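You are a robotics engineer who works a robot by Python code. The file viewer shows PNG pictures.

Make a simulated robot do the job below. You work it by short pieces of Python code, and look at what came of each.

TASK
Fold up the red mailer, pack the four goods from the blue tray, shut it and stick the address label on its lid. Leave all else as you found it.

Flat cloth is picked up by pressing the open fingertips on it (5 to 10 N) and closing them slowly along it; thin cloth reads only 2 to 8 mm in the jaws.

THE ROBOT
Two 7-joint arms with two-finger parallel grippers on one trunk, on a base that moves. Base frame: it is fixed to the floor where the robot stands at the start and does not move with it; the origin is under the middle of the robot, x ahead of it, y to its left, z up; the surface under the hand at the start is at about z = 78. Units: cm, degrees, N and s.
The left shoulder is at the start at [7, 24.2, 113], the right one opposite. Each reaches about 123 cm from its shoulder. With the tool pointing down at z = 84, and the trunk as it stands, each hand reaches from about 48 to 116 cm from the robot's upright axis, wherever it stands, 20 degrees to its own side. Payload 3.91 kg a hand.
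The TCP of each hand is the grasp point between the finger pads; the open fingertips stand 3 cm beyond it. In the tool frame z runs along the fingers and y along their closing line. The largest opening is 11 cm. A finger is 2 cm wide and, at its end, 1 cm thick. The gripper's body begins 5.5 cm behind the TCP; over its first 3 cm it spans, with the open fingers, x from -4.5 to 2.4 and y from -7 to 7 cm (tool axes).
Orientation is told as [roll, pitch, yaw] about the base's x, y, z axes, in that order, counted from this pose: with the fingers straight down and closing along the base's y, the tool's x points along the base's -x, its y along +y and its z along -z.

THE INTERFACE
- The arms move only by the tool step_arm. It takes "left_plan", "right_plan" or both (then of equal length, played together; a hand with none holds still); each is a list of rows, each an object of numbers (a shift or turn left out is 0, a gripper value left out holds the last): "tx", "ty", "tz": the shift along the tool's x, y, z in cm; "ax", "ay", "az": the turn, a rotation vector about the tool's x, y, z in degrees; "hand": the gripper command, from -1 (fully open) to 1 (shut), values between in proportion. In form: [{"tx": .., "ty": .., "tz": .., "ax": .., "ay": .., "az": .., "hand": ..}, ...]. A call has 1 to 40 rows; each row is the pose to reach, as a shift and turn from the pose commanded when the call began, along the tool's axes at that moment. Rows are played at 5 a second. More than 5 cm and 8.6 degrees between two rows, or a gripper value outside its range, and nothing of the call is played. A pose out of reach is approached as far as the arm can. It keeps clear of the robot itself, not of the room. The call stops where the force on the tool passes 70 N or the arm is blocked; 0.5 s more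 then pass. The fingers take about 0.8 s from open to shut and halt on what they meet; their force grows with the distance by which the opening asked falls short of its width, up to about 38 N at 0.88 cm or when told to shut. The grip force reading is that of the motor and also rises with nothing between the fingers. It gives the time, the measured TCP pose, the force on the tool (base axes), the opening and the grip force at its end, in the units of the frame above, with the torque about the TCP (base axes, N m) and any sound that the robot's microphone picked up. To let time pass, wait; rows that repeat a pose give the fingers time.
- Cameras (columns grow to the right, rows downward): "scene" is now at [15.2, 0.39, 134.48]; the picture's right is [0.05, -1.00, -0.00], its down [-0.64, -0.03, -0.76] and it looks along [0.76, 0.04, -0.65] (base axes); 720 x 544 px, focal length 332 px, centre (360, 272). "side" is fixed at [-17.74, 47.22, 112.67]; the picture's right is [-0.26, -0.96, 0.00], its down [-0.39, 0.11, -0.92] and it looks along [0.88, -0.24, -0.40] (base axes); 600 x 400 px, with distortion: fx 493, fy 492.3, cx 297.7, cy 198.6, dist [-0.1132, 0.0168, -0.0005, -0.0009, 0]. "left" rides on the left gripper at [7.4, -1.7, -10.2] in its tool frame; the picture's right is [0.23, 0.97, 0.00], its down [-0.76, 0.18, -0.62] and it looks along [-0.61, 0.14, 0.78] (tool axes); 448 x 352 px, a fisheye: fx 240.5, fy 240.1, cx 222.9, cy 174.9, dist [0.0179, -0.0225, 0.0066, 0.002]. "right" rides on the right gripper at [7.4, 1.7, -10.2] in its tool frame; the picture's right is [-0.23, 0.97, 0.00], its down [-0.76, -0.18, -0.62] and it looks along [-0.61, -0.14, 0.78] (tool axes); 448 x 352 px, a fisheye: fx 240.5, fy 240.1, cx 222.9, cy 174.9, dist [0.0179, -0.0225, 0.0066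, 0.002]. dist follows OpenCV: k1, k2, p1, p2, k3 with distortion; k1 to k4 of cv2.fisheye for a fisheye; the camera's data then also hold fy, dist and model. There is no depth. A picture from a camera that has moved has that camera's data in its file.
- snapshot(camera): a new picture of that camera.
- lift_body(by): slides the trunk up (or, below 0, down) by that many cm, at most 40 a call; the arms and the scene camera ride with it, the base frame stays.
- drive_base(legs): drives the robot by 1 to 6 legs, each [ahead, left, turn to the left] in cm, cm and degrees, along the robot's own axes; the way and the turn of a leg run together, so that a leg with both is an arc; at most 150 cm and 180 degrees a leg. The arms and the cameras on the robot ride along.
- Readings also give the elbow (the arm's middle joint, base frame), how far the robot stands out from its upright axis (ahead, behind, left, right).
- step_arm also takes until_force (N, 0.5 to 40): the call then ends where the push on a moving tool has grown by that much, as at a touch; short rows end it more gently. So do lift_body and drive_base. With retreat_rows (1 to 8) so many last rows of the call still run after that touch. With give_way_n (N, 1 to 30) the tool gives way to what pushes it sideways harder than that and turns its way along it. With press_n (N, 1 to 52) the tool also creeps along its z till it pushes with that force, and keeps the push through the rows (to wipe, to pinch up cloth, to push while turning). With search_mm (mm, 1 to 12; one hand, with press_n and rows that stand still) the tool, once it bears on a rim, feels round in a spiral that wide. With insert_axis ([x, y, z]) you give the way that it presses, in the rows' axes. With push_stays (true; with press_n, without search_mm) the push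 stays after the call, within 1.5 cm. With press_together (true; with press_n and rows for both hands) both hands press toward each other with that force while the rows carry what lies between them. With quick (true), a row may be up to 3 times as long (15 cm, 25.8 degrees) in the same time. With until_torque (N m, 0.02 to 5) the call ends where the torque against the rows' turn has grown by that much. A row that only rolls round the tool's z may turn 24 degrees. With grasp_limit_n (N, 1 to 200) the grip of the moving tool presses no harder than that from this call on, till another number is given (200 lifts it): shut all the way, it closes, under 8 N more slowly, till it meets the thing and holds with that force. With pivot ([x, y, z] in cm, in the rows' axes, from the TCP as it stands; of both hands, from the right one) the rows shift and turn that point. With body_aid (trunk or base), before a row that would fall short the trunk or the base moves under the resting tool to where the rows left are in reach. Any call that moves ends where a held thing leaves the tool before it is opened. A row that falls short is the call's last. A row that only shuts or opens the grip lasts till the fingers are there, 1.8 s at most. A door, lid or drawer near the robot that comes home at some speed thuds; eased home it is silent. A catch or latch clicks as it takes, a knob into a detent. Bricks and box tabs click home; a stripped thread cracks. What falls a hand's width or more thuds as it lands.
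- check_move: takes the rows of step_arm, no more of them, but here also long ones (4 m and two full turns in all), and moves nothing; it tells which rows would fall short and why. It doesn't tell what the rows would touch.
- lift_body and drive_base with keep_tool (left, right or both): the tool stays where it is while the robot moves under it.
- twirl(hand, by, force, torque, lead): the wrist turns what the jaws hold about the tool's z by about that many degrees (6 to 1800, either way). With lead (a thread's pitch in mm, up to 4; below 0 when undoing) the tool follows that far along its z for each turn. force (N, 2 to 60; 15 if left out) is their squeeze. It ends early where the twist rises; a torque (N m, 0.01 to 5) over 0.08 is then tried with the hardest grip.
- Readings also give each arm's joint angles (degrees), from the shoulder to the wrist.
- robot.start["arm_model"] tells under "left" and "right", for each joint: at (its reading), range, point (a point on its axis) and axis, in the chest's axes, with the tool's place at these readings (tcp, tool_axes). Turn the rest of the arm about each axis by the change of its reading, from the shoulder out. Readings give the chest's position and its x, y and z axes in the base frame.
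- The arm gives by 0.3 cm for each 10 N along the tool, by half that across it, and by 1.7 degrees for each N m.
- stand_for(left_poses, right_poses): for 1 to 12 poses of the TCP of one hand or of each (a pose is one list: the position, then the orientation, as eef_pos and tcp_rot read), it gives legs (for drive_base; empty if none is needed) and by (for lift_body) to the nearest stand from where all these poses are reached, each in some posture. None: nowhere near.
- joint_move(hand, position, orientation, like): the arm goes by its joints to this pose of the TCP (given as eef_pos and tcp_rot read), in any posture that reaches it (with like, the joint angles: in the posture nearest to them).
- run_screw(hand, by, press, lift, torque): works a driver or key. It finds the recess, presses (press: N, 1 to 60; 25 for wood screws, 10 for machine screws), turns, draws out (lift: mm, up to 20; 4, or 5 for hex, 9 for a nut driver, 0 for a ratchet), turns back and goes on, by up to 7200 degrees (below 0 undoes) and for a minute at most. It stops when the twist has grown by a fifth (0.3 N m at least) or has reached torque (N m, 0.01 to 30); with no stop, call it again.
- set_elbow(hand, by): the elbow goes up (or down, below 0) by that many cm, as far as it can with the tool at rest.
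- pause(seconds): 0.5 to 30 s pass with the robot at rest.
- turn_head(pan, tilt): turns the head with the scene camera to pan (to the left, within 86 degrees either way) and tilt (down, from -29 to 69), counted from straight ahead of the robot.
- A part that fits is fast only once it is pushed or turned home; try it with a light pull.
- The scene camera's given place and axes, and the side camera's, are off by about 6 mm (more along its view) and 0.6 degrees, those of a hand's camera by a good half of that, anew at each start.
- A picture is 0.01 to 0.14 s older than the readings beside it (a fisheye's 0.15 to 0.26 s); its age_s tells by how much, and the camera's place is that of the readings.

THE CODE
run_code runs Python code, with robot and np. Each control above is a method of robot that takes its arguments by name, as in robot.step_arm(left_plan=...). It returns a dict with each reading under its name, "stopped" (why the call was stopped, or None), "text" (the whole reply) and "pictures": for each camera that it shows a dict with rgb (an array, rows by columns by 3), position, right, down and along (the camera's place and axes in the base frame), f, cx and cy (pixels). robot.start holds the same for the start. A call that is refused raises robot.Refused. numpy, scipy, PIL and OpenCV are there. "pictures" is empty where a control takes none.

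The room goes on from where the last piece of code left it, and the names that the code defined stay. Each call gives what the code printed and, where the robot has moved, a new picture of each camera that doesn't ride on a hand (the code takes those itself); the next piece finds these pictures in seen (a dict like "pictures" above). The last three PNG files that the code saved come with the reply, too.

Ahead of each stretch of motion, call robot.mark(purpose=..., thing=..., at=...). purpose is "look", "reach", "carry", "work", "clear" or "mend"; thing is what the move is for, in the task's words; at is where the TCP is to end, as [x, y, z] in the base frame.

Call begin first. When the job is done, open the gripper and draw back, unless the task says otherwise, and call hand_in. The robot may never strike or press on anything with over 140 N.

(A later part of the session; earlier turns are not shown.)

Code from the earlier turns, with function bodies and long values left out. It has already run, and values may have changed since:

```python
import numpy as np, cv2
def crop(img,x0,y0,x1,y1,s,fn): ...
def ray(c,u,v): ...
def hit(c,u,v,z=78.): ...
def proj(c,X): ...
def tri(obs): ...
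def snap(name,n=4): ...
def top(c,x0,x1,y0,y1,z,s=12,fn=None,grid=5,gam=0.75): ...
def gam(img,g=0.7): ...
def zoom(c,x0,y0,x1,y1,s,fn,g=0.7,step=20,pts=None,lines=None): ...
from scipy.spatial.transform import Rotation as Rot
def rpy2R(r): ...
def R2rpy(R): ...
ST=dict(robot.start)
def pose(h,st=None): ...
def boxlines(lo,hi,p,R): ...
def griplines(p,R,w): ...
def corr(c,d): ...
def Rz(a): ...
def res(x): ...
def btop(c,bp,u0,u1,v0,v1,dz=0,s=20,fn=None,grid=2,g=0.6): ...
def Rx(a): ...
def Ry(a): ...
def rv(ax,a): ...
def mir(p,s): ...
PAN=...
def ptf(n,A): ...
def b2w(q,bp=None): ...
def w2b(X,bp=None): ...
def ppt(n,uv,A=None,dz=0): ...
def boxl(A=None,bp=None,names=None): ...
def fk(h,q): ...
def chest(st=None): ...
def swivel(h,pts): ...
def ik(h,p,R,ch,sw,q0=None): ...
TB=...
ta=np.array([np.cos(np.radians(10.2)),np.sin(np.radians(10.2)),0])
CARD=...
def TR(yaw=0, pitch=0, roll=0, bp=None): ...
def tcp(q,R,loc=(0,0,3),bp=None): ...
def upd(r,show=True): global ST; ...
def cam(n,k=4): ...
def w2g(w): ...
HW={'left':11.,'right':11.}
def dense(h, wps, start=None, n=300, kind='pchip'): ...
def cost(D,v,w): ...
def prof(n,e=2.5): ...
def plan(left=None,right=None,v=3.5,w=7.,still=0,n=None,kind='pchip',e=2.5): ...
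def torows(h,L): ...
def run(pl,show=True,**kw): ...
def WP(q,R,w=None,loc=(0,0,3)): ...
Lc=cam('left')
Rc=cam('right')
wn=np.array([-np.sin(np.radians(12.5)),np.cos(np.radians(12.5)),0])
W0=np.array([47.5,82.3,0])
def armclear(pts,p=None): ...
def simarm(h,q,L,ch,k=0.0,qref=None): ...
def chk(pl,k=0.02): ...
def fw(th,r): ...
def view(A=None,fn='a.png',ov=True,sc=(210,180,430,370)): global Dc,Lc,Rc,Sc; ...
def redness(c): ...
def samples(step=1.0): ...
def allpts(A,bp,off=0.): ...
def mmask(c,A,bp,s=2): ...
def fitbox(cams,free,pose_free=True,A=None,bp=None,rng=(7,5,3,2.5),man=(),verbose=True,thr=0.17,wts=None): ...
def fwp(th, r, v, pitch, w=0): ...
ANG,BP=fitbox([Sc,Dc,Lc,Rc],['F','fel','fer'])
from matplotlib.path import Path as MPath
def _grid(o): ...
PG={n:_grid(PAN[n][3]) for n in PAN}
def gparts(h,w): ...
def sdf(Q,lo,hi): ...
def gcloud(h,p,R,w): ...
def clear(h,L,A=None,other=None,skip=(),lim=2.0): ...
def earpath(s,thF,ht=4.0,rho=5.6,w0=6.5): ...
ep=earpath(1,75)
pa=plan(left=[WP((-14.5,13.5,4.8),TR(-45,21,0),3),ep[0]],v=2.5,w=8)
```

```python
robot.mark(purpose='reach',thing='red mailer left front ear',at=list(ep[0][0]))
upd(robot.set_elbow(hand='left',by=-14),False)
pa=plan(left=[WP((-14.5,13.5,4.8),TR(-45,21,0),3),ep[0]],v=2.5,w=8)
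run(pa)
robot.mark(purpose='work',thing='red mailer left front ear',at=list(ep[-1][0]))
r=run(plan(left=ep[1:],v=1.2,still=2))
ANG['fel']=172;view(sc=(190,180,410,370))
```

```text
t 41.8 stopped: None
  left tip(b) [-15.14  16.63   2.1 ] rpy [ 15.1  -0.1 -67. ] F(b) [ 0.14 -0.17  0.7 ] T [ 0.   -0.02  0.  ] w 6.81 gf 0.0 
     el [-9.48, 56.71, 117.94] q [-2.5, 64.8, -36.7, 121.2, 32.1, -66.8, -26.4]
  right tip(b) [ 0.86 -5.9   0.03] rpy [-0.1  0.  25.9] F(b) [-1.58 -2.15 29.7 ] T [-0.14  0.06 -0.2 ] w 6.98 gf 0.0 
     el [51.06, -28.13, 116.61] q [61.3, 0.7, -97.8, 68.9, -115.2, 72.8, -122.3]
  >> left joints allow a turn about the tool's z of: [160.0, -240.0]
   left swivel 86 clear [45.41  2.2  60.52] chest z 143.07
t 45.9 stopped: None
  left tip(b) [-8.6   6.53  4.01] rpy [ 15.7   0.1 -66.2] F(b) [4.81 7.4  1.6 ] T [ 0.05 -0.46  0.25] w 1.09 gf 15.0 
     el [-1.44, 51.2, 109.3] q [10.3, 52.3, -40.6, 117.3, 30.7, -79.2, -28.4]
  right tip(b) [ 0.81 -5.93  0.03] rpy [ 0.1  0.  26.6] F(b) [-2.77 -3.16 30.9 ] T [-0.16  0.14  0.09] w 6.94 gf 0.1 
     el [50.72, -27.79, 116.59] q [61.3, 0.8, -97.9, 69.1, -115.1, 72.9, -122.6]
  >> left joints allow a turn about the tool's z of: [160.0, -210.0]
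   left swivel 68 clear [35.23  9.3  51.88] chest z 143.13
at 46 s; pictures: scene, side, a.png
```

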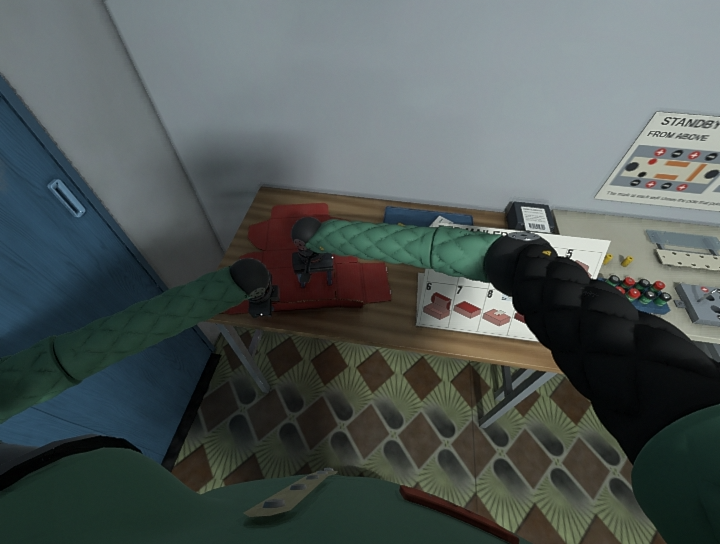

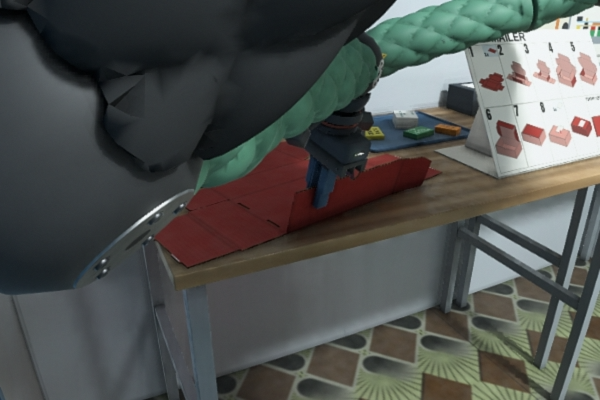

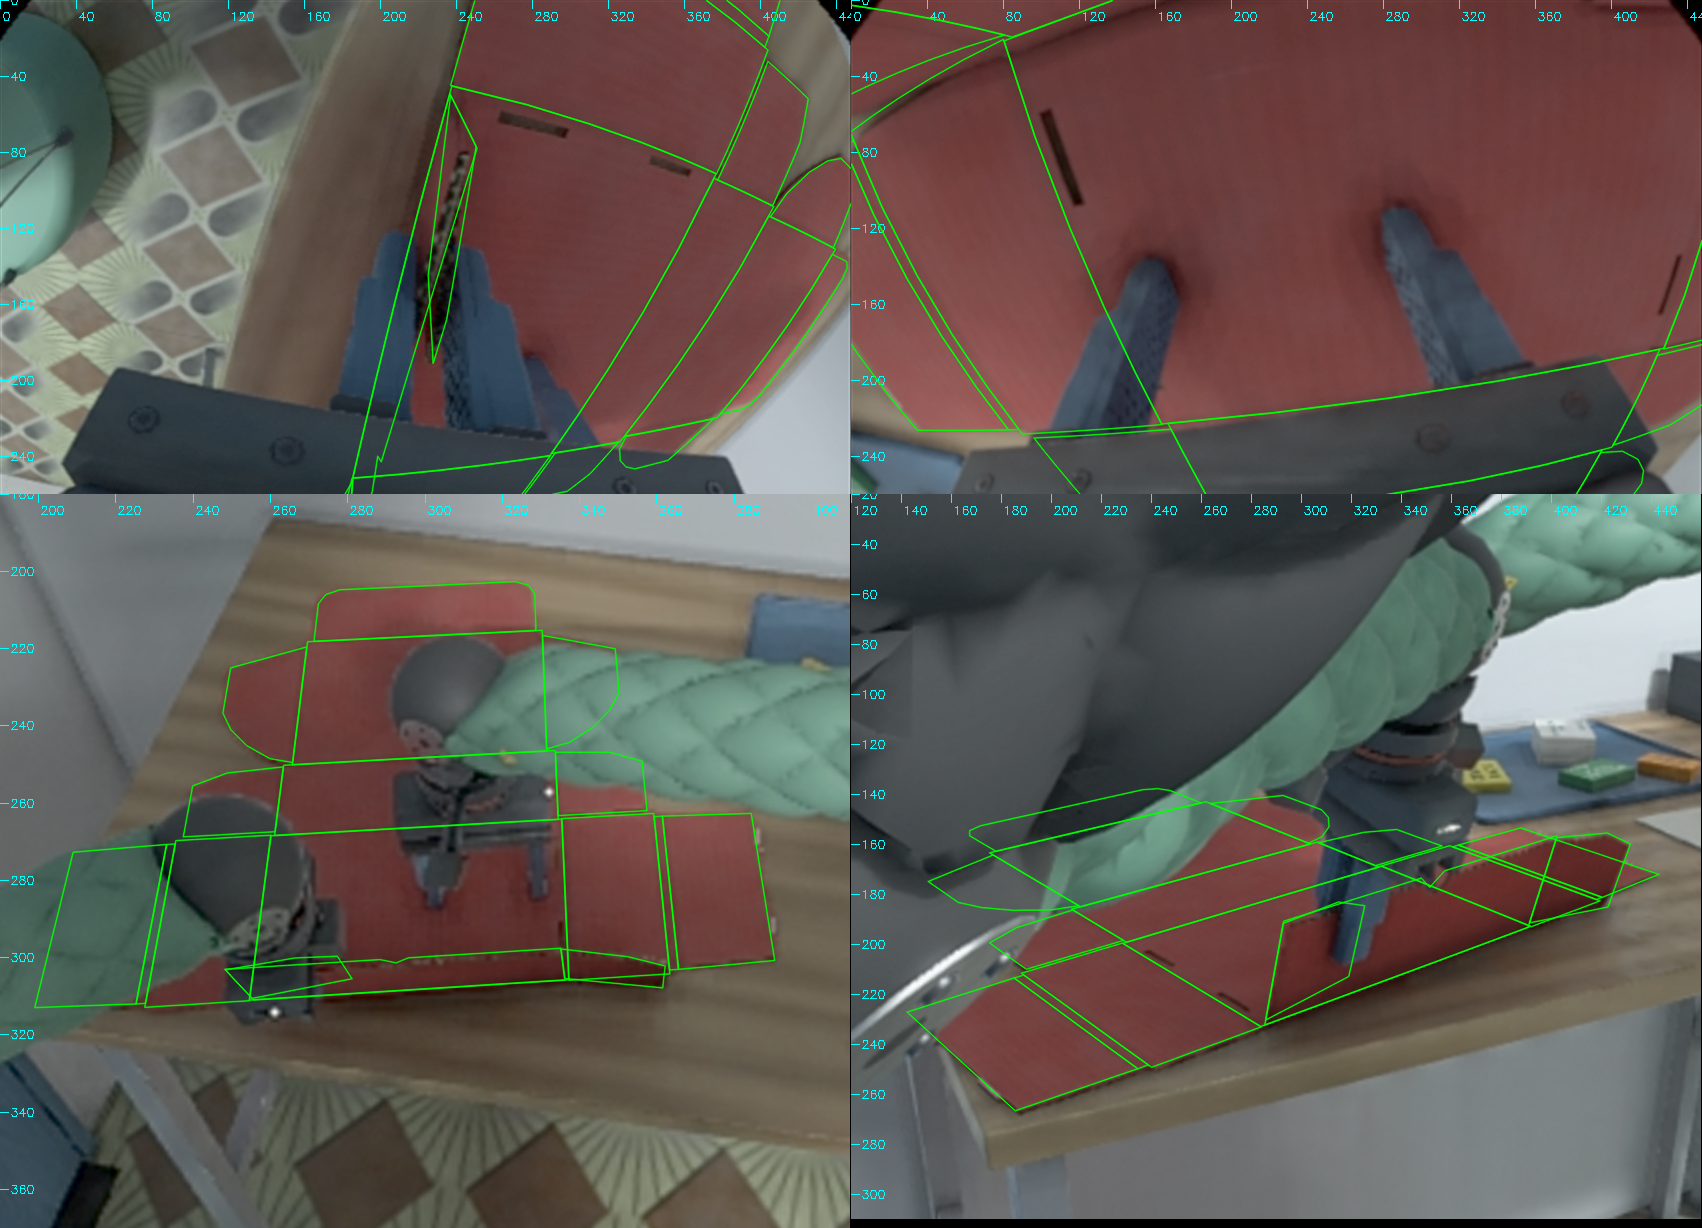

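```python
robot.mark(purpose='clear',thing='red mailer left front ear',at=list(tcp((-6,7.5,11),TR(-90,8,0))))
R15=TR(-90,15,0)
pl=plan(left=[WP((-7.3,7,4.3),R15,4.5),WP((-7.0,8.2,8),R15,6),WP((-6,8.2,11),TR(-90,10,-3),7.5)],v=1.6,e=1.5)
clear('left',pl['left'],skip=('fel',))
run(pl)
view(ov=False,sc=(190,180,410,370))
for f0 in (65,80): A,b=fitbox([Sc,Dc,Lc,Rc],['F','fel','fer'],A={**ANG,'fel':f0})
```

```text
left 8 near: {('f+', 'F'): (1.37, 0), ('f-', 'F'): (0.1, 4)}
t 48.4 stopped: None
  left tip(b) [-6.11  7.94 10.98] rpy [  9.4  -3.  -67.6] F(b) [-0.64  0.28 -0.8 ] T [-0.   -0.01  0.  ] w 7.51 gf 0.0 
     el [0.01, 53.63, 112.15] q [14.5, 55.3, -35.9, 118.1, 46.0, -83.6, -33.9]
  right tip(b) [ 0.81 -5.92  0.03] rpy [ 0.1  0.  26.6] F(b) [-2.82 -3.79 29.6 ] T [-0.14  0.05  0.1 ] w 6.94 gf 0.0 
     el [51.16, -27.94, 116.81] q [61.4, 0.8, -97.9, 69.1, -115.1, 72.9, -122.5]
  >> left joints allow a turn about the tool's z of: [150.0, -250.0]
   left swivel 69 clear [38.17  7.47 48.85] chest z 143.06
fit [56.62 24.41 23.85 78.25] [0.02 0.03 0.06] {'F': (76.0, 0.3), 'fel': (65.0, 30.0), 'fer': (-11.5, 1.1)} n [119, 170, 97, 17] rms 1.05
fit [56.62 24.41 23.85 78.25] [0.02 0.03 0.06] {'F': (76.0, 0.3), 'fel': (80.0, 30.0), 'fer': (-11.5, 1.1)} n [119, 170, 97, 17] rms 1.05
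at 48 s; pictures: scene, side, a.png
```

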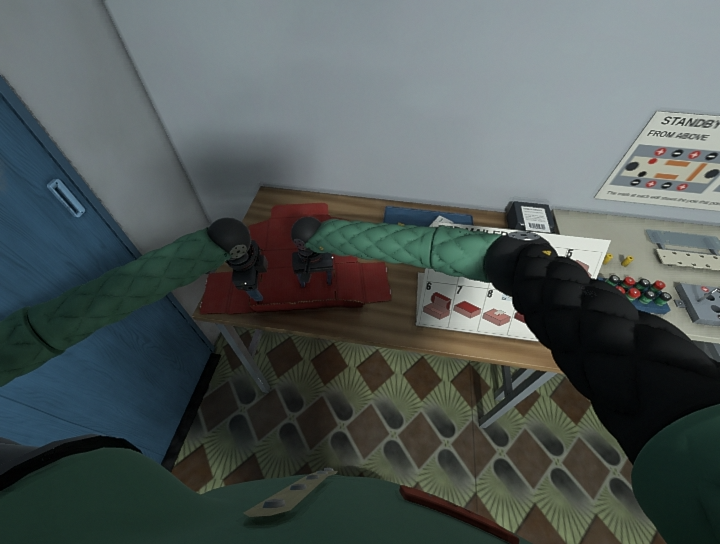

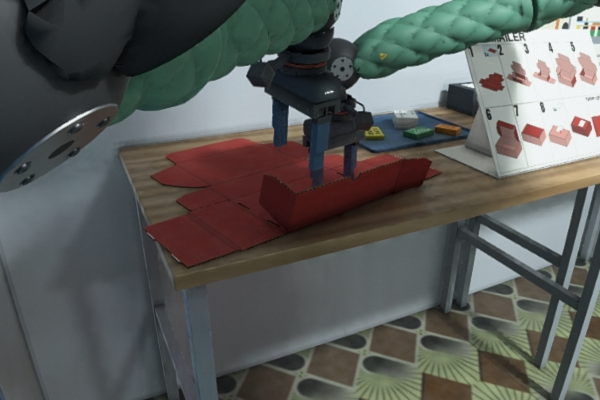

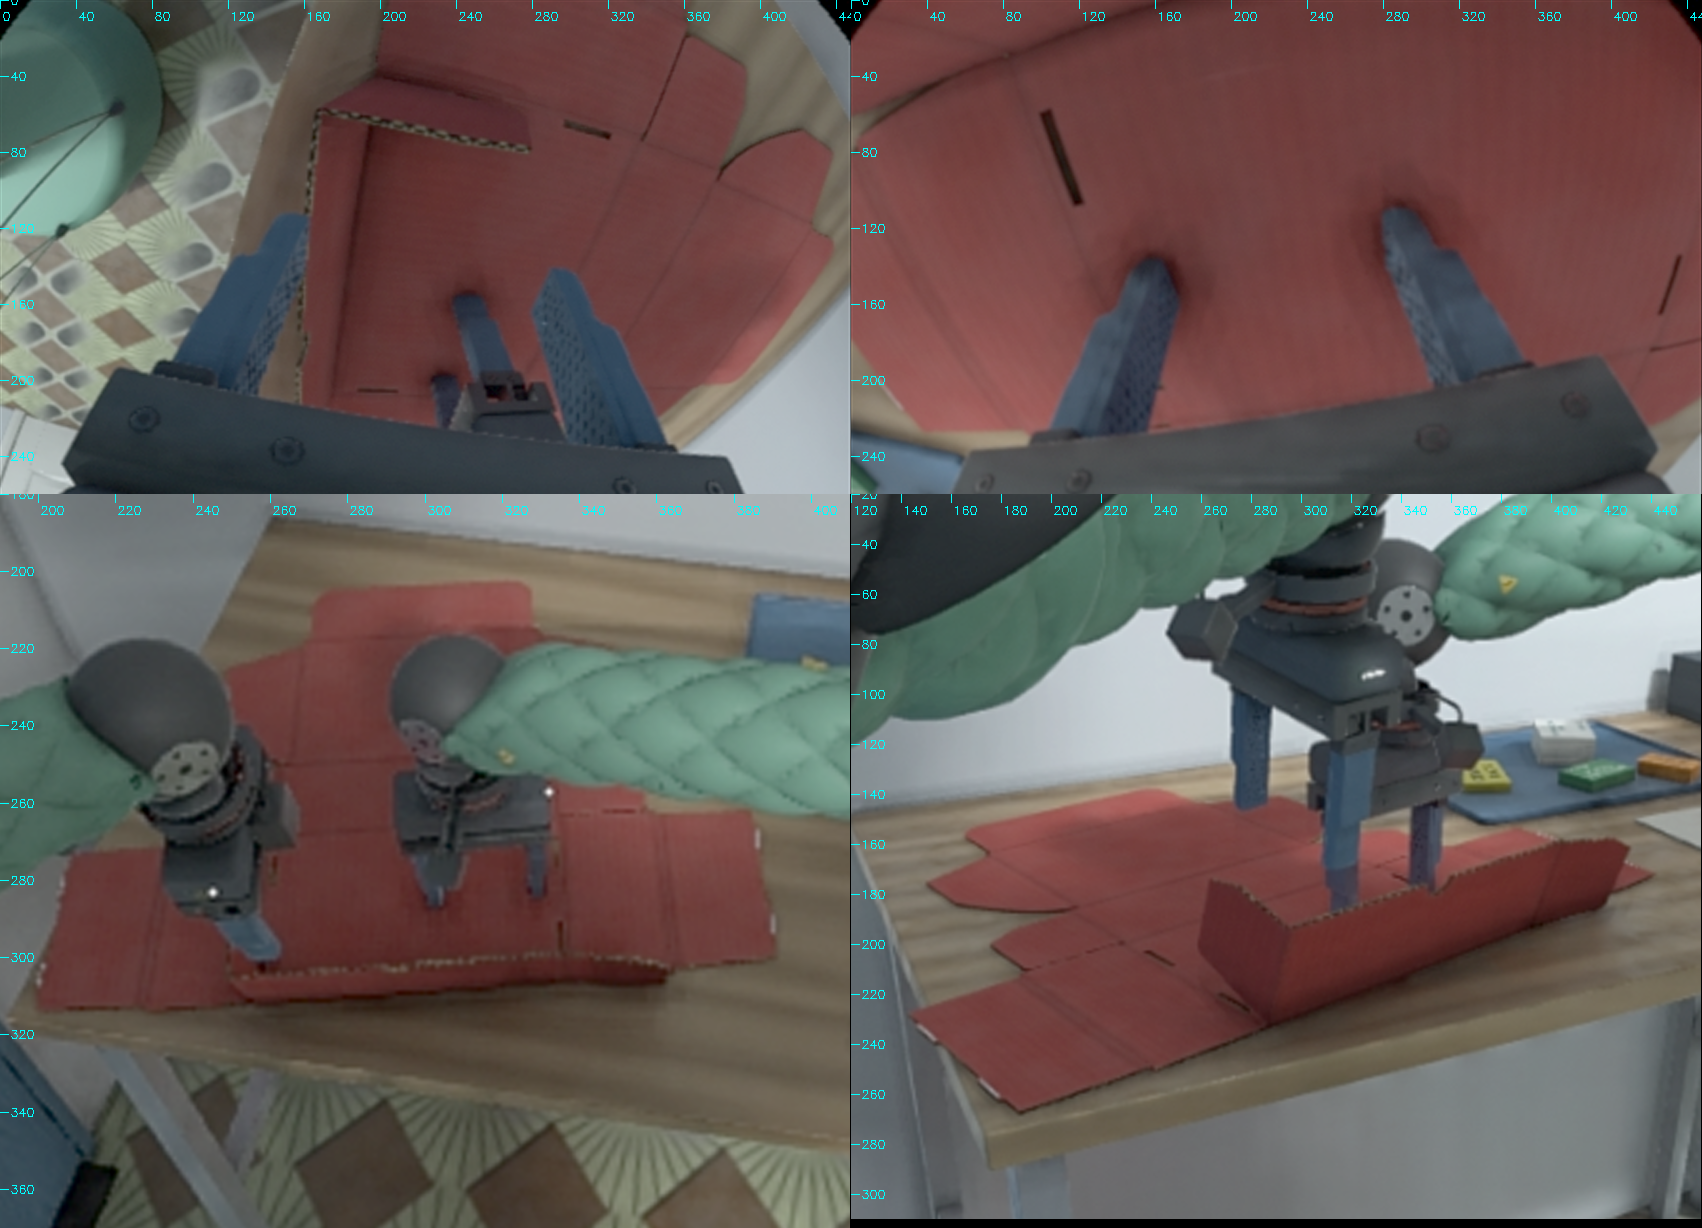

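```python
ANG,BP=fitbox([Sc,Dc,Lc,Rc],['F','fel','fer'],A={**ANG,'fel':88},man=[(Lc,'fel',(-13.8,19.25),(279.5,79)),(Dc,'fel',(-13.8,19.25),(263.6,174.4)),(Dc,'fel',(-8.3,19.25),(259,201))])
ep=earpath(-1,76)
RHL=TR(-90,0,-6)
pl=plan(left=[WP((-1.5,7.3,10.3),TR(-90,3,-6),8.5),WP((0.7,6.8,7),RHL,9),WP((0.7,6.5,1.0),RHL,9)],
        right=[WP((0.5,-7,6),TR(-3),7),WP((-3,-11,10.5),TR(-20,3),6.5),WP((-11,-16,10),TR(-62,10),6.5),WP((-15.2,-16.6,6),TR(-87,14),6.5),ep[0]],v=3,w=8)
clear('left',pl['left'],other=pl['right'],lim=3);clear('right',pl['right'],other=pl['left'],lim=3);chk(pl)
clear('right',ep,other=pl['left'][-1:],skip=('fer',),lim=4)
```

```text
fit [56.64 24.42 23.83 78.25] [0.02 0.02 0.06] {'F': (75.8, 0.3), 'fel': (91.6, 0.5), 'fer': (-11.5, 1.1)} n [118, 168, 97, 17] rms 1.11
left 17 near: {('f-', 'F'): (2.79, 1), ('f+', 'base'): (0.9, 16), ('f-', 'base'): (0.9, 16), ('low', 'z'): (0.9, 16), ('f+', 'B'): (1.92, 16), ('body', 'fel'): (2.12, 16)}
right 17 near: {('f+', 'base'): (0.62, 0), ('f-', 'base'): (0.61, 0), ('f-', 'or'): (1.66, 0), ('low', 'z'): (0.61, 0), ('f+', 'fer'): (0.49, 14)}
{'left': 17, 'right': 17} every row is in reach
   left clear card/leftwall/backwall [37.41  7.93 40.24] q [ 23.  47. -43.  97.  54. -80. -43.] max|j6| 86.0 sw 66.0
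   right clear card/leftwall/backwall [10.05 57.18 36.84] q [  52.   22.  -95.  105. -143.   78.  -14.] max|j6| 80.0 sw 73.0
right 10 near: {('low', 'z'): (1.27, 0), ('f-', 'F'): (0.17, 9), ('cam', 'otherhand'): (1.95, 7), ('f+', 'F'): (0.54, 9)}
at 48 s; pictures: scene, side
```

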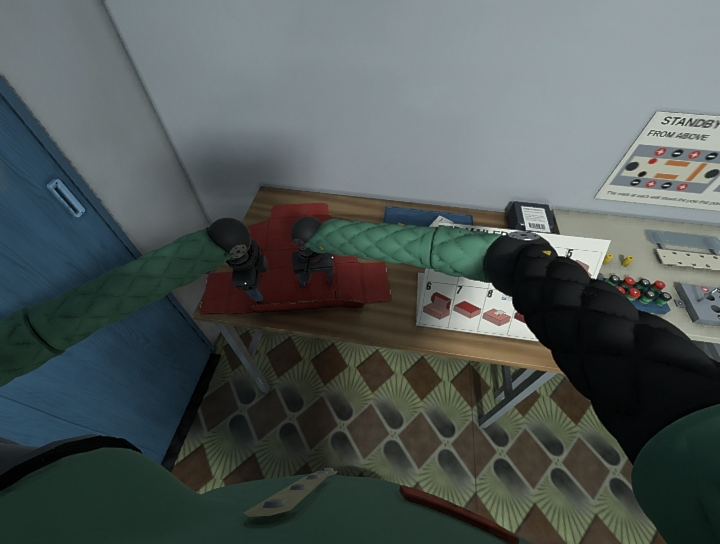

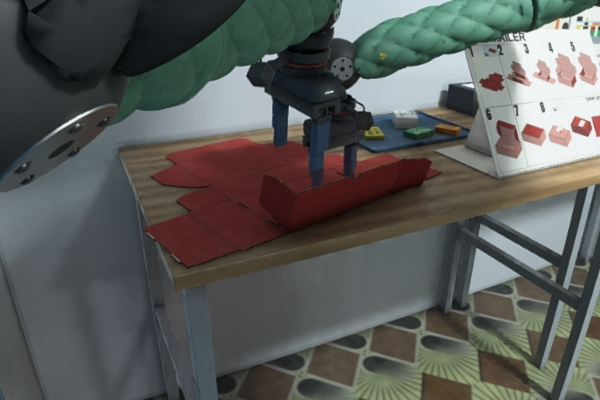

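```python
OFF={'left':np.zeros(3),'right':np.zeros(3)}
def torows(h,L):
    p0,R0=pose(h);p0=p0+OFF[h];rows=[];ch=any(abs(x[2]-HW[h])>1e-3 for x in L)
    for p,R,w in L:
        t=R0.T@(p-p0);a=np.degrees(Rot.from_matrix(R0.T@R).as_rotvec())
        r=dict(zip(('tx','ty','tz','ax','ay','az'),[round(float(x),3) for x in np.r_[t,a]]))
        if ch: r['hand']=round(w2g(w),4)
        rows.append(r)
    return rows
def run(pl,show=True,**kw):
    r=robot.step_arm(**{h+'_plan':torows(h,L) for h,L in pl.items()},**kw)
    for h,L in pl.items(): HW[h]=L[-1][2];OFF[h]=np.zeros(3)
    upd(r,show)
    if show:
        for h in pl:
            t,R,pts,_=fk(h,ST[h+'_joint angles']);cp,cR=chest();print('  ',h,'err(b)',(pose(h)[0]-pl[h][-1][0])@Rz(BP[2]),'swivel %.0f'%swivel(h,pts),'clear',np.array(armclear(pts@cR.T+cp,pose(h)[0])),'chest z',cp[2])
    return r
OFF['right']=np.array([0,0,-0.5])
pl=plan(left=[WP((-1.5,7.6,10.3),TR(-90,3,-6),8.5),WP((1.2,7.3,7),RHL,9),WP((1.2,7.2,0.9),RHL,9)],
        right=[WP((0.5,-7,6),TR(-3),7),WP((-3,-11,11),TR(-20,3),6.5),WP((-11.5,-16,10.5),TR(-62,10),6.5),WP((-15.7,-16.6,6.3),TR(-87,14),6.5),ep[0]],v=3,w=8)
robot.mark(purpose='reach',thing='red mailer right front ear',at=list(ep[0][0]))
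run(pl)
def hold(h,F=28,R=None):
    # press straight down from just above the board and keep the push
    Rt=pose(h)[1];ax=Rt.T@[0,0,-1.]
    r=robot.step_arm(**{h+'_plan':[{}]*5},press_n=F,push_stays=True,insert_axis=[round(float(a),4) for a in ax]);upd(r);return r
robot.mark(purpose='work',thing='red mailer base',at=list(tcp((1.2,7.2,0),RHL)))
hold('left');
```

```text
t 52.5 stopped: None
  left tip(b) [1.23 7.15 0.65] rpy [ -0.2  -6.  -66. ] F(b) [-0.44 -0.24  0.  ] T [ 0.03 -0.05 -0.04] w 9.03 gf 0.0 
     el [5.92, 49.18, 107.39] q [20.1, 46.7, -38.8, 97.6, 52.6, -81.3, -44.7]
  right tip(b) [-15.2  -16.63   1.56] rpy [ 14.2  -0.2 -66.5] F(b) [-0.12  0.71  0.3 ] T [-0.02  0.02  0.04] w 6.5 gf 0.0 
     el [44.34, -49.23, 107.32] q [45.7, 22.1, -88.2, 105.3, -147.5, 81.8, -18.3]
  >> left joints allow a turn about the tool's z of: [130.0, -270.0]
  >> right joints allow a turn about the tool's z of: [210.0, -200.0]
   left err(b) [ 0.04 -0.05 -0.25] swivel 64 clear [38.16 13.33 40.12] chest z 142.9
   right err(b) [ 0.02 -0.02 -0.74] swivel 65 clear [12.97 71.23 52.76] chest z 142.9
t 53.7 stopped: None
  left tip(b) [1.19 7.2  0.06] rpy [  0.   -5.8 -65.9] F(b) [-6.4   0.86 29.6 ] T [0.24 0.09 0.01] w 9.0 gf 0.0 
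     el [6.43, 48.51, 107.28] q [20.2, 46.2, -39.1, 96.4, 52.2, -80.8, -45.2]
  right tip(b) [-15.17 -16.64   1.65] rpy [ 14.2  -0.2 -66.5] F(b) [-0.44 -0.24  0.  ] T [ 0.01  0.01 -0.02] w 6.5 gf 0.0 
     el [44.47, -48.75, 107.04] q [45.7, 22.0, -88.2, 104.8, -147.4, 81.6, -18.6]
  >> left joints allow a turn about the tool's z of: [130.0, -270.0]
at 54 s; pictures: scene, side
```

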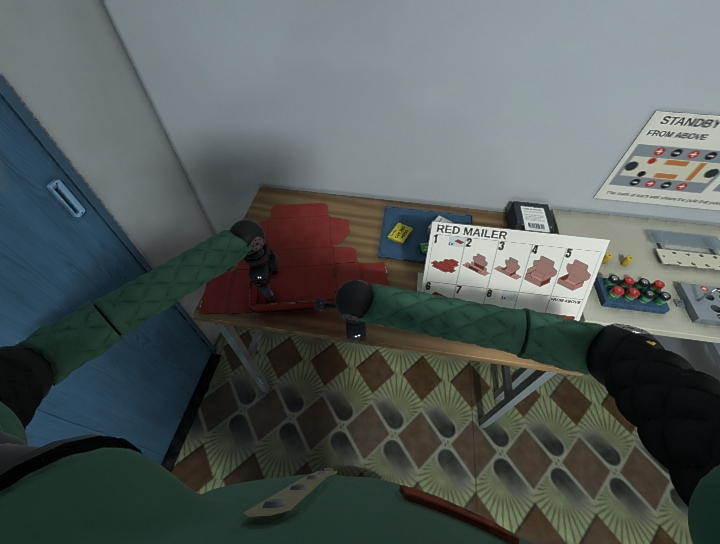

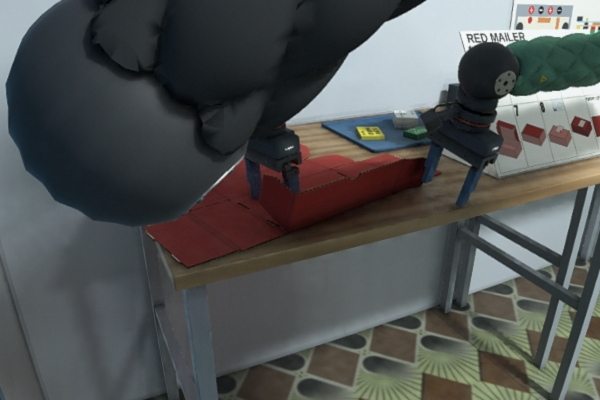

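```python
OFF['left']=np.array([0,0,-1.05])
ep=earpath(-1,76)
ep[-1]=(ep[-1][0],ep[-1][1],0.95)
robot.mark(purpose='work',thing='red mailer right front ear',at=list(ep[-1][0]))
r=run(plan(right=ep[1:],v=1.2,still=3))
ANG['fer']=170
R15=TR(-90,14,0)
robot.mark(purpose='clear',thing='red mailer right front ear',at=list(tcp((-5,-11,11.5),TR(-80,10,0))))
pl=plan(right=[WP((-7.2,-7,4.3),R15,4.5),WP((-7.0,-8.2,8),R15,5.5),WP((-6,-10,11.5),TR(-85,10,0),5.5)],v=1.6,e=1.5)
run(pl)
ANG['fer']=91
view(sc=(190,180,410,370))
A,b=fitbox([Sc,Dc,Lc,Rc],['F','fel','fer'])
```

```text
t 58.0 stopped: None
  left tip(b) [1.18 7.25 0.04] rpy [ -0.1  -5.6 -66.7] F(b) [-8.16  2.07 28.  ] T [ 0.27  0.11 -0.37] w 8.99 gf 0.0 
     el [6.39, 48.78, 107.48] q [20.3, 46.3, -39.3, 96.6, 52.1, -80.9, -45.7]
  right tip(b) [-8.54 -6.44  3.95] rpy [ 14.8  -0.1 -66.7] F(b) [ 8.37 -5.56  2.4 ] T [-0.07 -0.57 -0.28] w 1.2 gf 14.6 
     el [45.74, -37.33, 107.54] q [48.4, 9.8, -86.9, 94.0, -145.5, 83.6, -18.8]
  >> right joints allow a turn about the tool's z of: [210.0, -190.0]
   right err(b) [ 0.13 -0.18  0.02] swivel 62 clear [15.71 59.9  48.83] chest z 143.19
t 60.7 stopped: None
  left tip(b) [1.24 7.22 0.05] rpy [  0.   -5.7 -66.4] F(b) [-6.09  1.05 27.  ] T [ 0.26  0.07 -0.17] w 9.0 gf 0.1 
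     el [6.24, 48.53, 107.42] q [20.3, 46.2, -39.2, 96.5, 52.1, -80.8, -45.5]
  right tip(b) [-5.97 -9.74 11.32] rpy [  9.2  -0.5 -60.9] F(b) [-0.41 -0.69  0.  ] T [-0.01 -0.02 -0.02] w 5.47 gf 0.1 
     el [49.44, -38.92, 112.06] q [54.2, 12.1, -83.5, 96.2, -133.6, 87.9, -27.8]
  >> right joints allow a turn about the tool's z of: [220.0, -160.0]
   right err(b) [ 0.07  0.25 -0.17] swivel 65 clear [14.68 62.58 44.55] chest z 143.19
fit [56.49 24.4  23.42 78.25] [0.03 0.03 0.07] {'F': (82.5, 0.4), 'fel': (91.6, 30.0), 'fer': (88.4, 1.3)} n [101, 112, 25, 66] rms 1.18
at 61 s; pictures: scene, side, a.png
```

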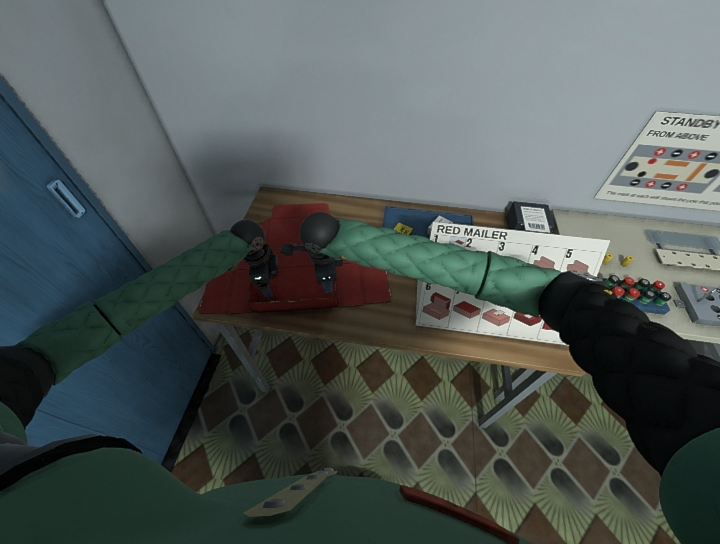

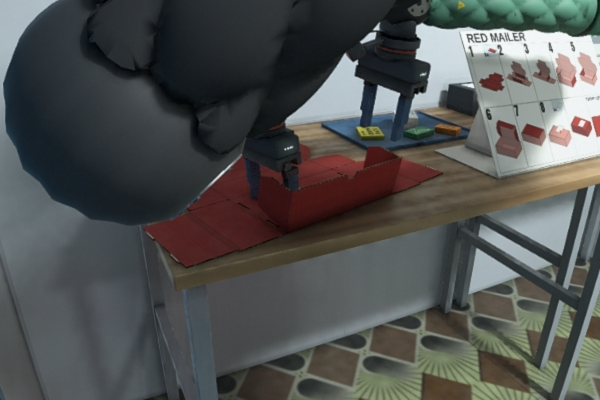

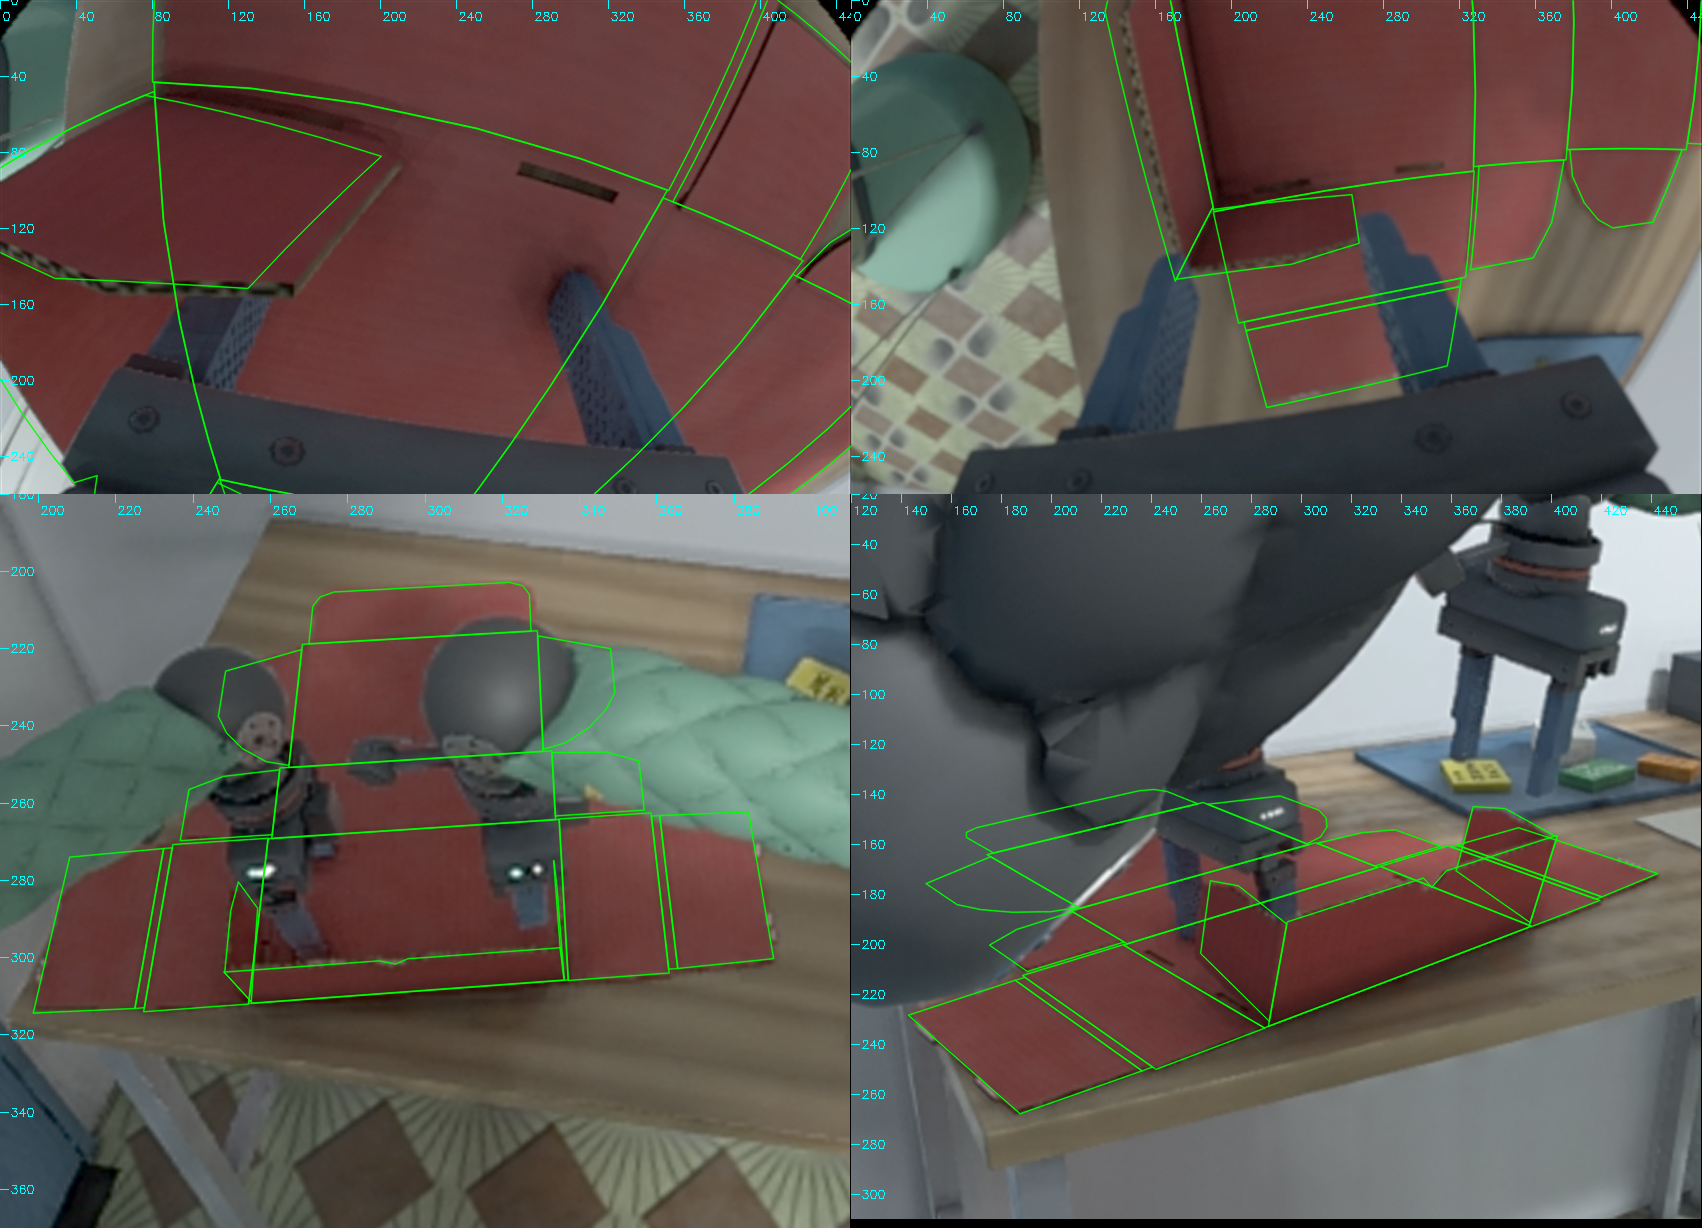

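```python
ANG,BP=fitbox([Sc,Dc,Lc,Rc],['F','fel','fer'],A=A,bp=b,man=[(Lc,'fel',(-13.8,19.25),(154,153)),(Lc,'fel',(-8.3,19.25),(211,86.3))])
view(sc=(190,180,410,370))
btop(Rc,BP,2,26,-26,-4,0,40,'b.png',1);
```

```text
fit [56.49 24.4  23.43 78.25] [0.03 0.03 0.07] {'F': (82.1, 0.4), 'fel': (95.7, 0.5), 'fer': (88.7, 1.3)} n [102, 112, 25, 65] rms 1.31
at 61 s; pictures: a.png, b.png
```

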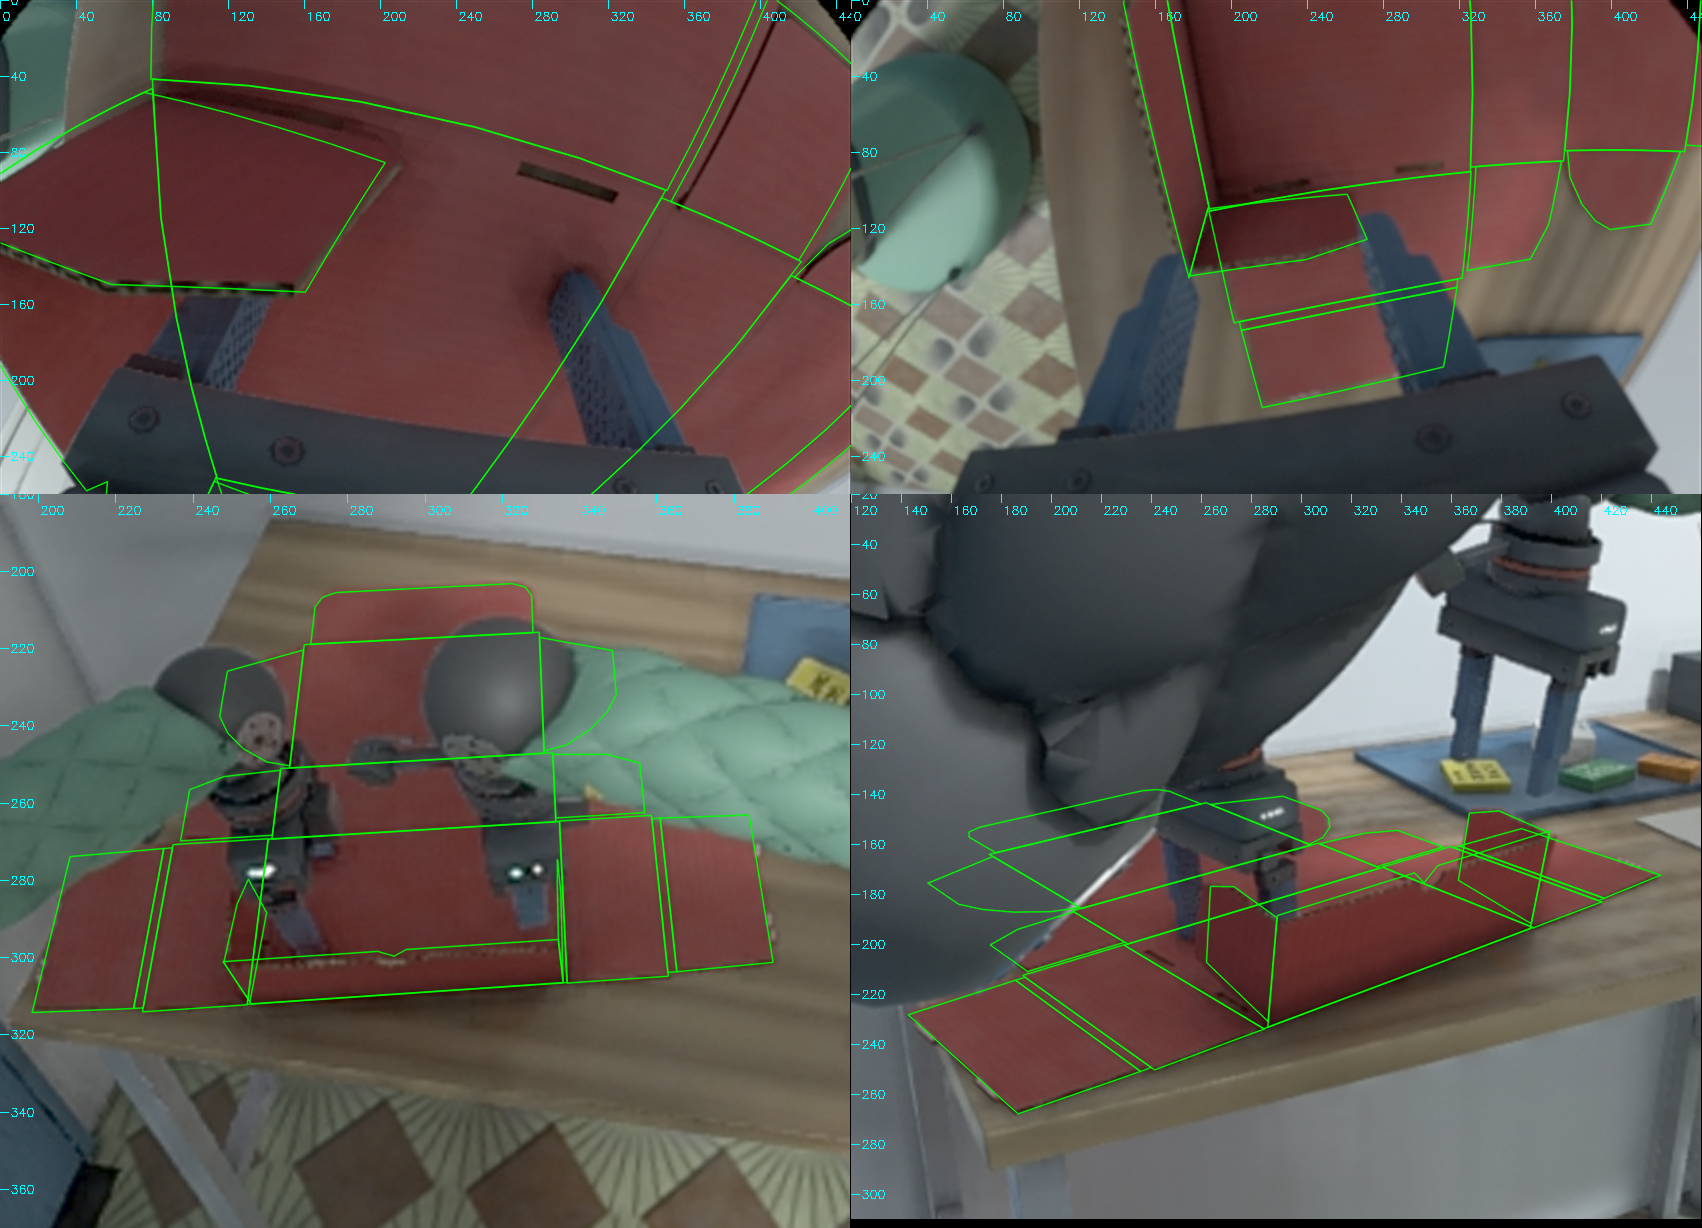

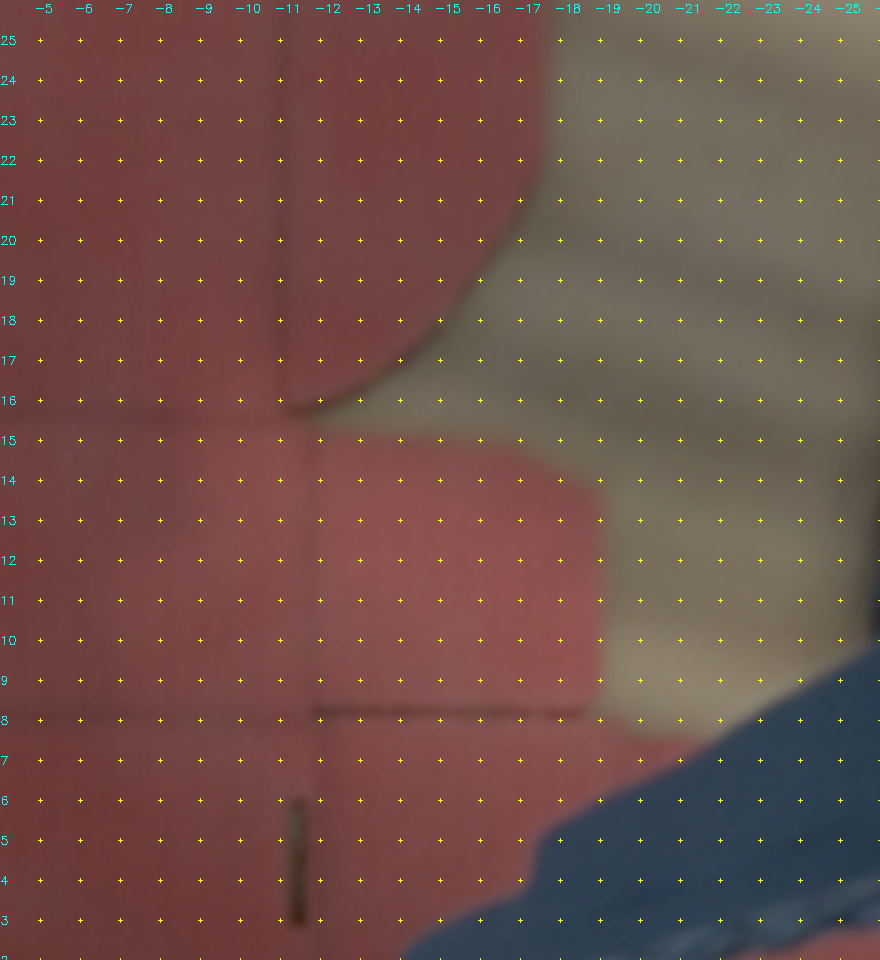

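```python
ANG['F']=77.5;ANG['fel']=93;ANG['fer']=90
def armclear(pts,p=None):
    segs=[(pts[1],pts[3],9.5,10),(pts[3],pts[5],7.0,4.2)]
    if p is not None: segs.append((pts[5]-(p-pts[5])*0.1,pts[5]+(p-pts[5])*0.6,5.2,6.5))
    dc=dw=db=1e9
    for a,b,r0,r1 in segs:
        for t in np.linspace(0,1,20):
            X=a+(b-a)*t;r=r0+(r1-r0)*t
            dc=min(dc,np.linalg.norm(CARD-X,axis=1).min()-r)
            dw=min(dw,(W0-X)@wn-r);db=min(db,(TB['BL']-X)@ta+1-r)
    return dc,dw,db
print('table corners in box frame',w2b(TB['FL']),w2b(TB['BL']),w2b(TB['FR']))
sh=Rz(BP[2])@[1.5,8.5,0];BPn=BP+np.r_[sh[:2],0,0]
tests=[('left','hold',(1,7,0),TR(-90)),('left','lwing0',(0,27,-1),TR(0,0,-30)),('left','lwing1',(0,14,7),TR(0,0,-55)),('left','lbe',(11,18.5,-1),TR(-90,0,-35)),
('right','hold',(1,-6,0),TR()),('right','rwing',(0,-29,0),TR(-90)),('right','rwing1',(0,-14,7),TR(0,0,55)),('right','bear',(11,-20,0),TR(-90)),('right','bear1',(11,-19,1),TR(-90,0,15))]
for h,n,q,R in tests:
    s=''
    for sw in (60,80):
        p=tcp(q,R,bp=BPn);qq,e,pts,sw2=ik(h,p,R,chest(),sw,ST[h+'_joint angles'])
        s+=' | e%.1f q%s c%3.0f w%3.0f'%(e,np.round(qq).astype(int),*armclear(pts,p)[:2])
    print('%-6s'%n,s)
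p,R=pose('left');RE=TR(-90,0,0)
pl=plan(left=[(p+sh+[0,0,-0.5],R,None)],right=[(tcp((2,-18,11.5),TR(-90,4,0),bp=BPn),TR(-90,4,0),2.5),(tcp((9.5,-20.6,7),RE,bp=BPn),RE,0.5),(tcp((11,-21,2),RE,bp=BPn),RE,0)],v={'left':1.0,'right':2.5})
chk(pl)
```

```text
table corners in box frame [-7.3  29.9  -0.25] [50.31 16.08 -0.25] [-32.83 -75.45  -0.25]
hold    | e0.0 q[ 15  45 -28  93  46 -87 -54] c 46 w 14 | e0.0 q[ 29  55 -54  93  58 -75 -45] c 46 w  8
lwing0  | e0.0 q[  1  47   0  77  78 -81  -1] c 71 w  6 | e0.0 q[  4  59 -19  77  93 -68   0] c 71 w  5
lwing1  | e0.0 q[  1  47  -4  83 102 -77   1] c 61 w 11 | e0.0 q[  6  59 -23  83 119 -65  -4] c 61 w  5
lbe     | e0.0 q[ 20  45 -19  63  85 -76 -91] c 66 w 11 | e0.0 q[ 28  54 -43  63 102 -66 -92] c 66 w  9
hold    | e0.0 q[  52   -9  -83   57 -129   80 -126] c 16 w 49 | e0.0 q[  61   -9  -99   57 -112   72 -121] c 15 w 49
rwing   | e0.0 q[  48   12  -74   75 -131   84  -44] c  4 w 72 | e0.0 q[  60   13  -93   75 -117   73  -37] c  3 w 72
rwing1  | e0.0 q[  46   13  -73   74  -81   51 -159] c  2 w 66 | e0.0 q[  58   15  -93   74  -61   39 -165] c  1 w 66
bear    | e0.0 q[  55   -6  -76   46 -127   78  -52] c  8 w 61 | e0.0 q[  62   -5  -94   46 -110   70  -48] c  8 w 61
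bear1   | e0.0 q[  54   -1  -74   50 -115   70  -57] c  5 w 63 | e0.0 q[ 62   0 -92  50 -98  62 -54] c  4 w 63
{'left': 13, 'right': 13} every row is in reach
   left clear card/leftwall/backwall [38.85 10.06 40.39] q [ 20.  51. -39.  92.  57. -76. -52.] max|j6| 81.0 sw 71.0
   right clear card/leftwall/backwall [ 6.93 60.77 24.76] q [  60.   -3.  -87.   50. -116.   75.  -48.] max|j6| 87.0 sw 73.0
at 61 s; pictures: scene, side
```

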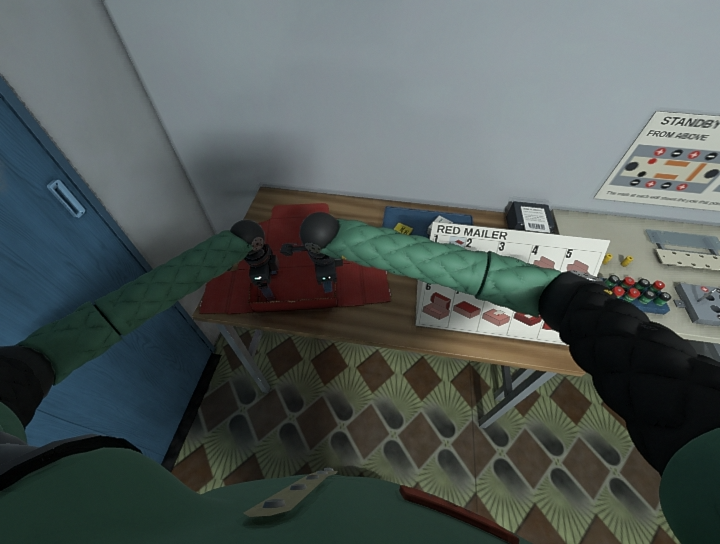

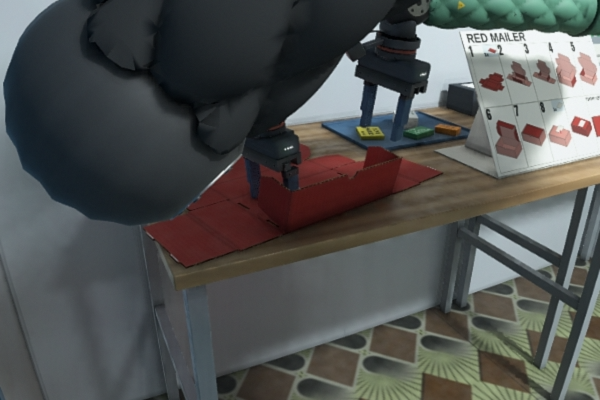

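```python
pl['left']=[(p+sh*f+[0,0,-0.45],R,HW['left']) for f in prof(len(pl['right']),3)]
robot.mark(purpose='carry',thing='red mailer',at=list(p+sh))
run(pl)
BP=BPn.copy()
view(sc=(170,170,390,360))
A,b=fitbox([Sc,Dc,Lc,Rc],['F','fer','il'])
btop(Rc,b,4,20,-26,-8,0,50,'b.png',1);
```

```text
t 64.4 stopped: None
  left tip(b) [ 2.81 15.41  0.14] rpy [  0.   -6.3 -66.1] F(b) [ 0.3  -6.34 16.1 ] T [-0.06  0.01 -0.03] w 9.04 gf 0.1 
     el [3.16, 51.89, 110.62] q [17.9, 51.8, -36.2, 94.5, 57.1, -77.2, -51.2]
  right tip(b) [ 12.4  -12.54   1.93] rpy [ -0.2   0.  -66.2] F(b) [0.43 0.25 0.2 ] T [-0.02  0.03 -0.01] w 0.01 gf 29.4 
     el [48.95, -25.53, 114.48] q [57.1, -2.2, -79.5, 53.0, -123.3, 78.9, -48.7]
  >> left joints allow a turn about the tool's z of: [120.0, -280.0]
  >> right joints allow a turn about the tool's z of: [230.0, -120.0]
   left err(b) [-0.03 -0.25  0.53] swivel 70 clear [47.24  9.52 41.1 ] chest z 143.1
   right err(b) [-0.09 -0.04 -0.07] swivel 65 clear [ 7.01 61.81 25.02] chest z 143.1
fit [54.99 30.36 21.56 78.25] [0.03 0.03 0.08] {'F': (82.2, 0.9), 'fer': (86.7, 1.4), 'il': (0.7, 1.5)} n [98, 113, 35, 45] rms 0.98
at 64 s; pictures: scene, side, a.png, b.png
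```

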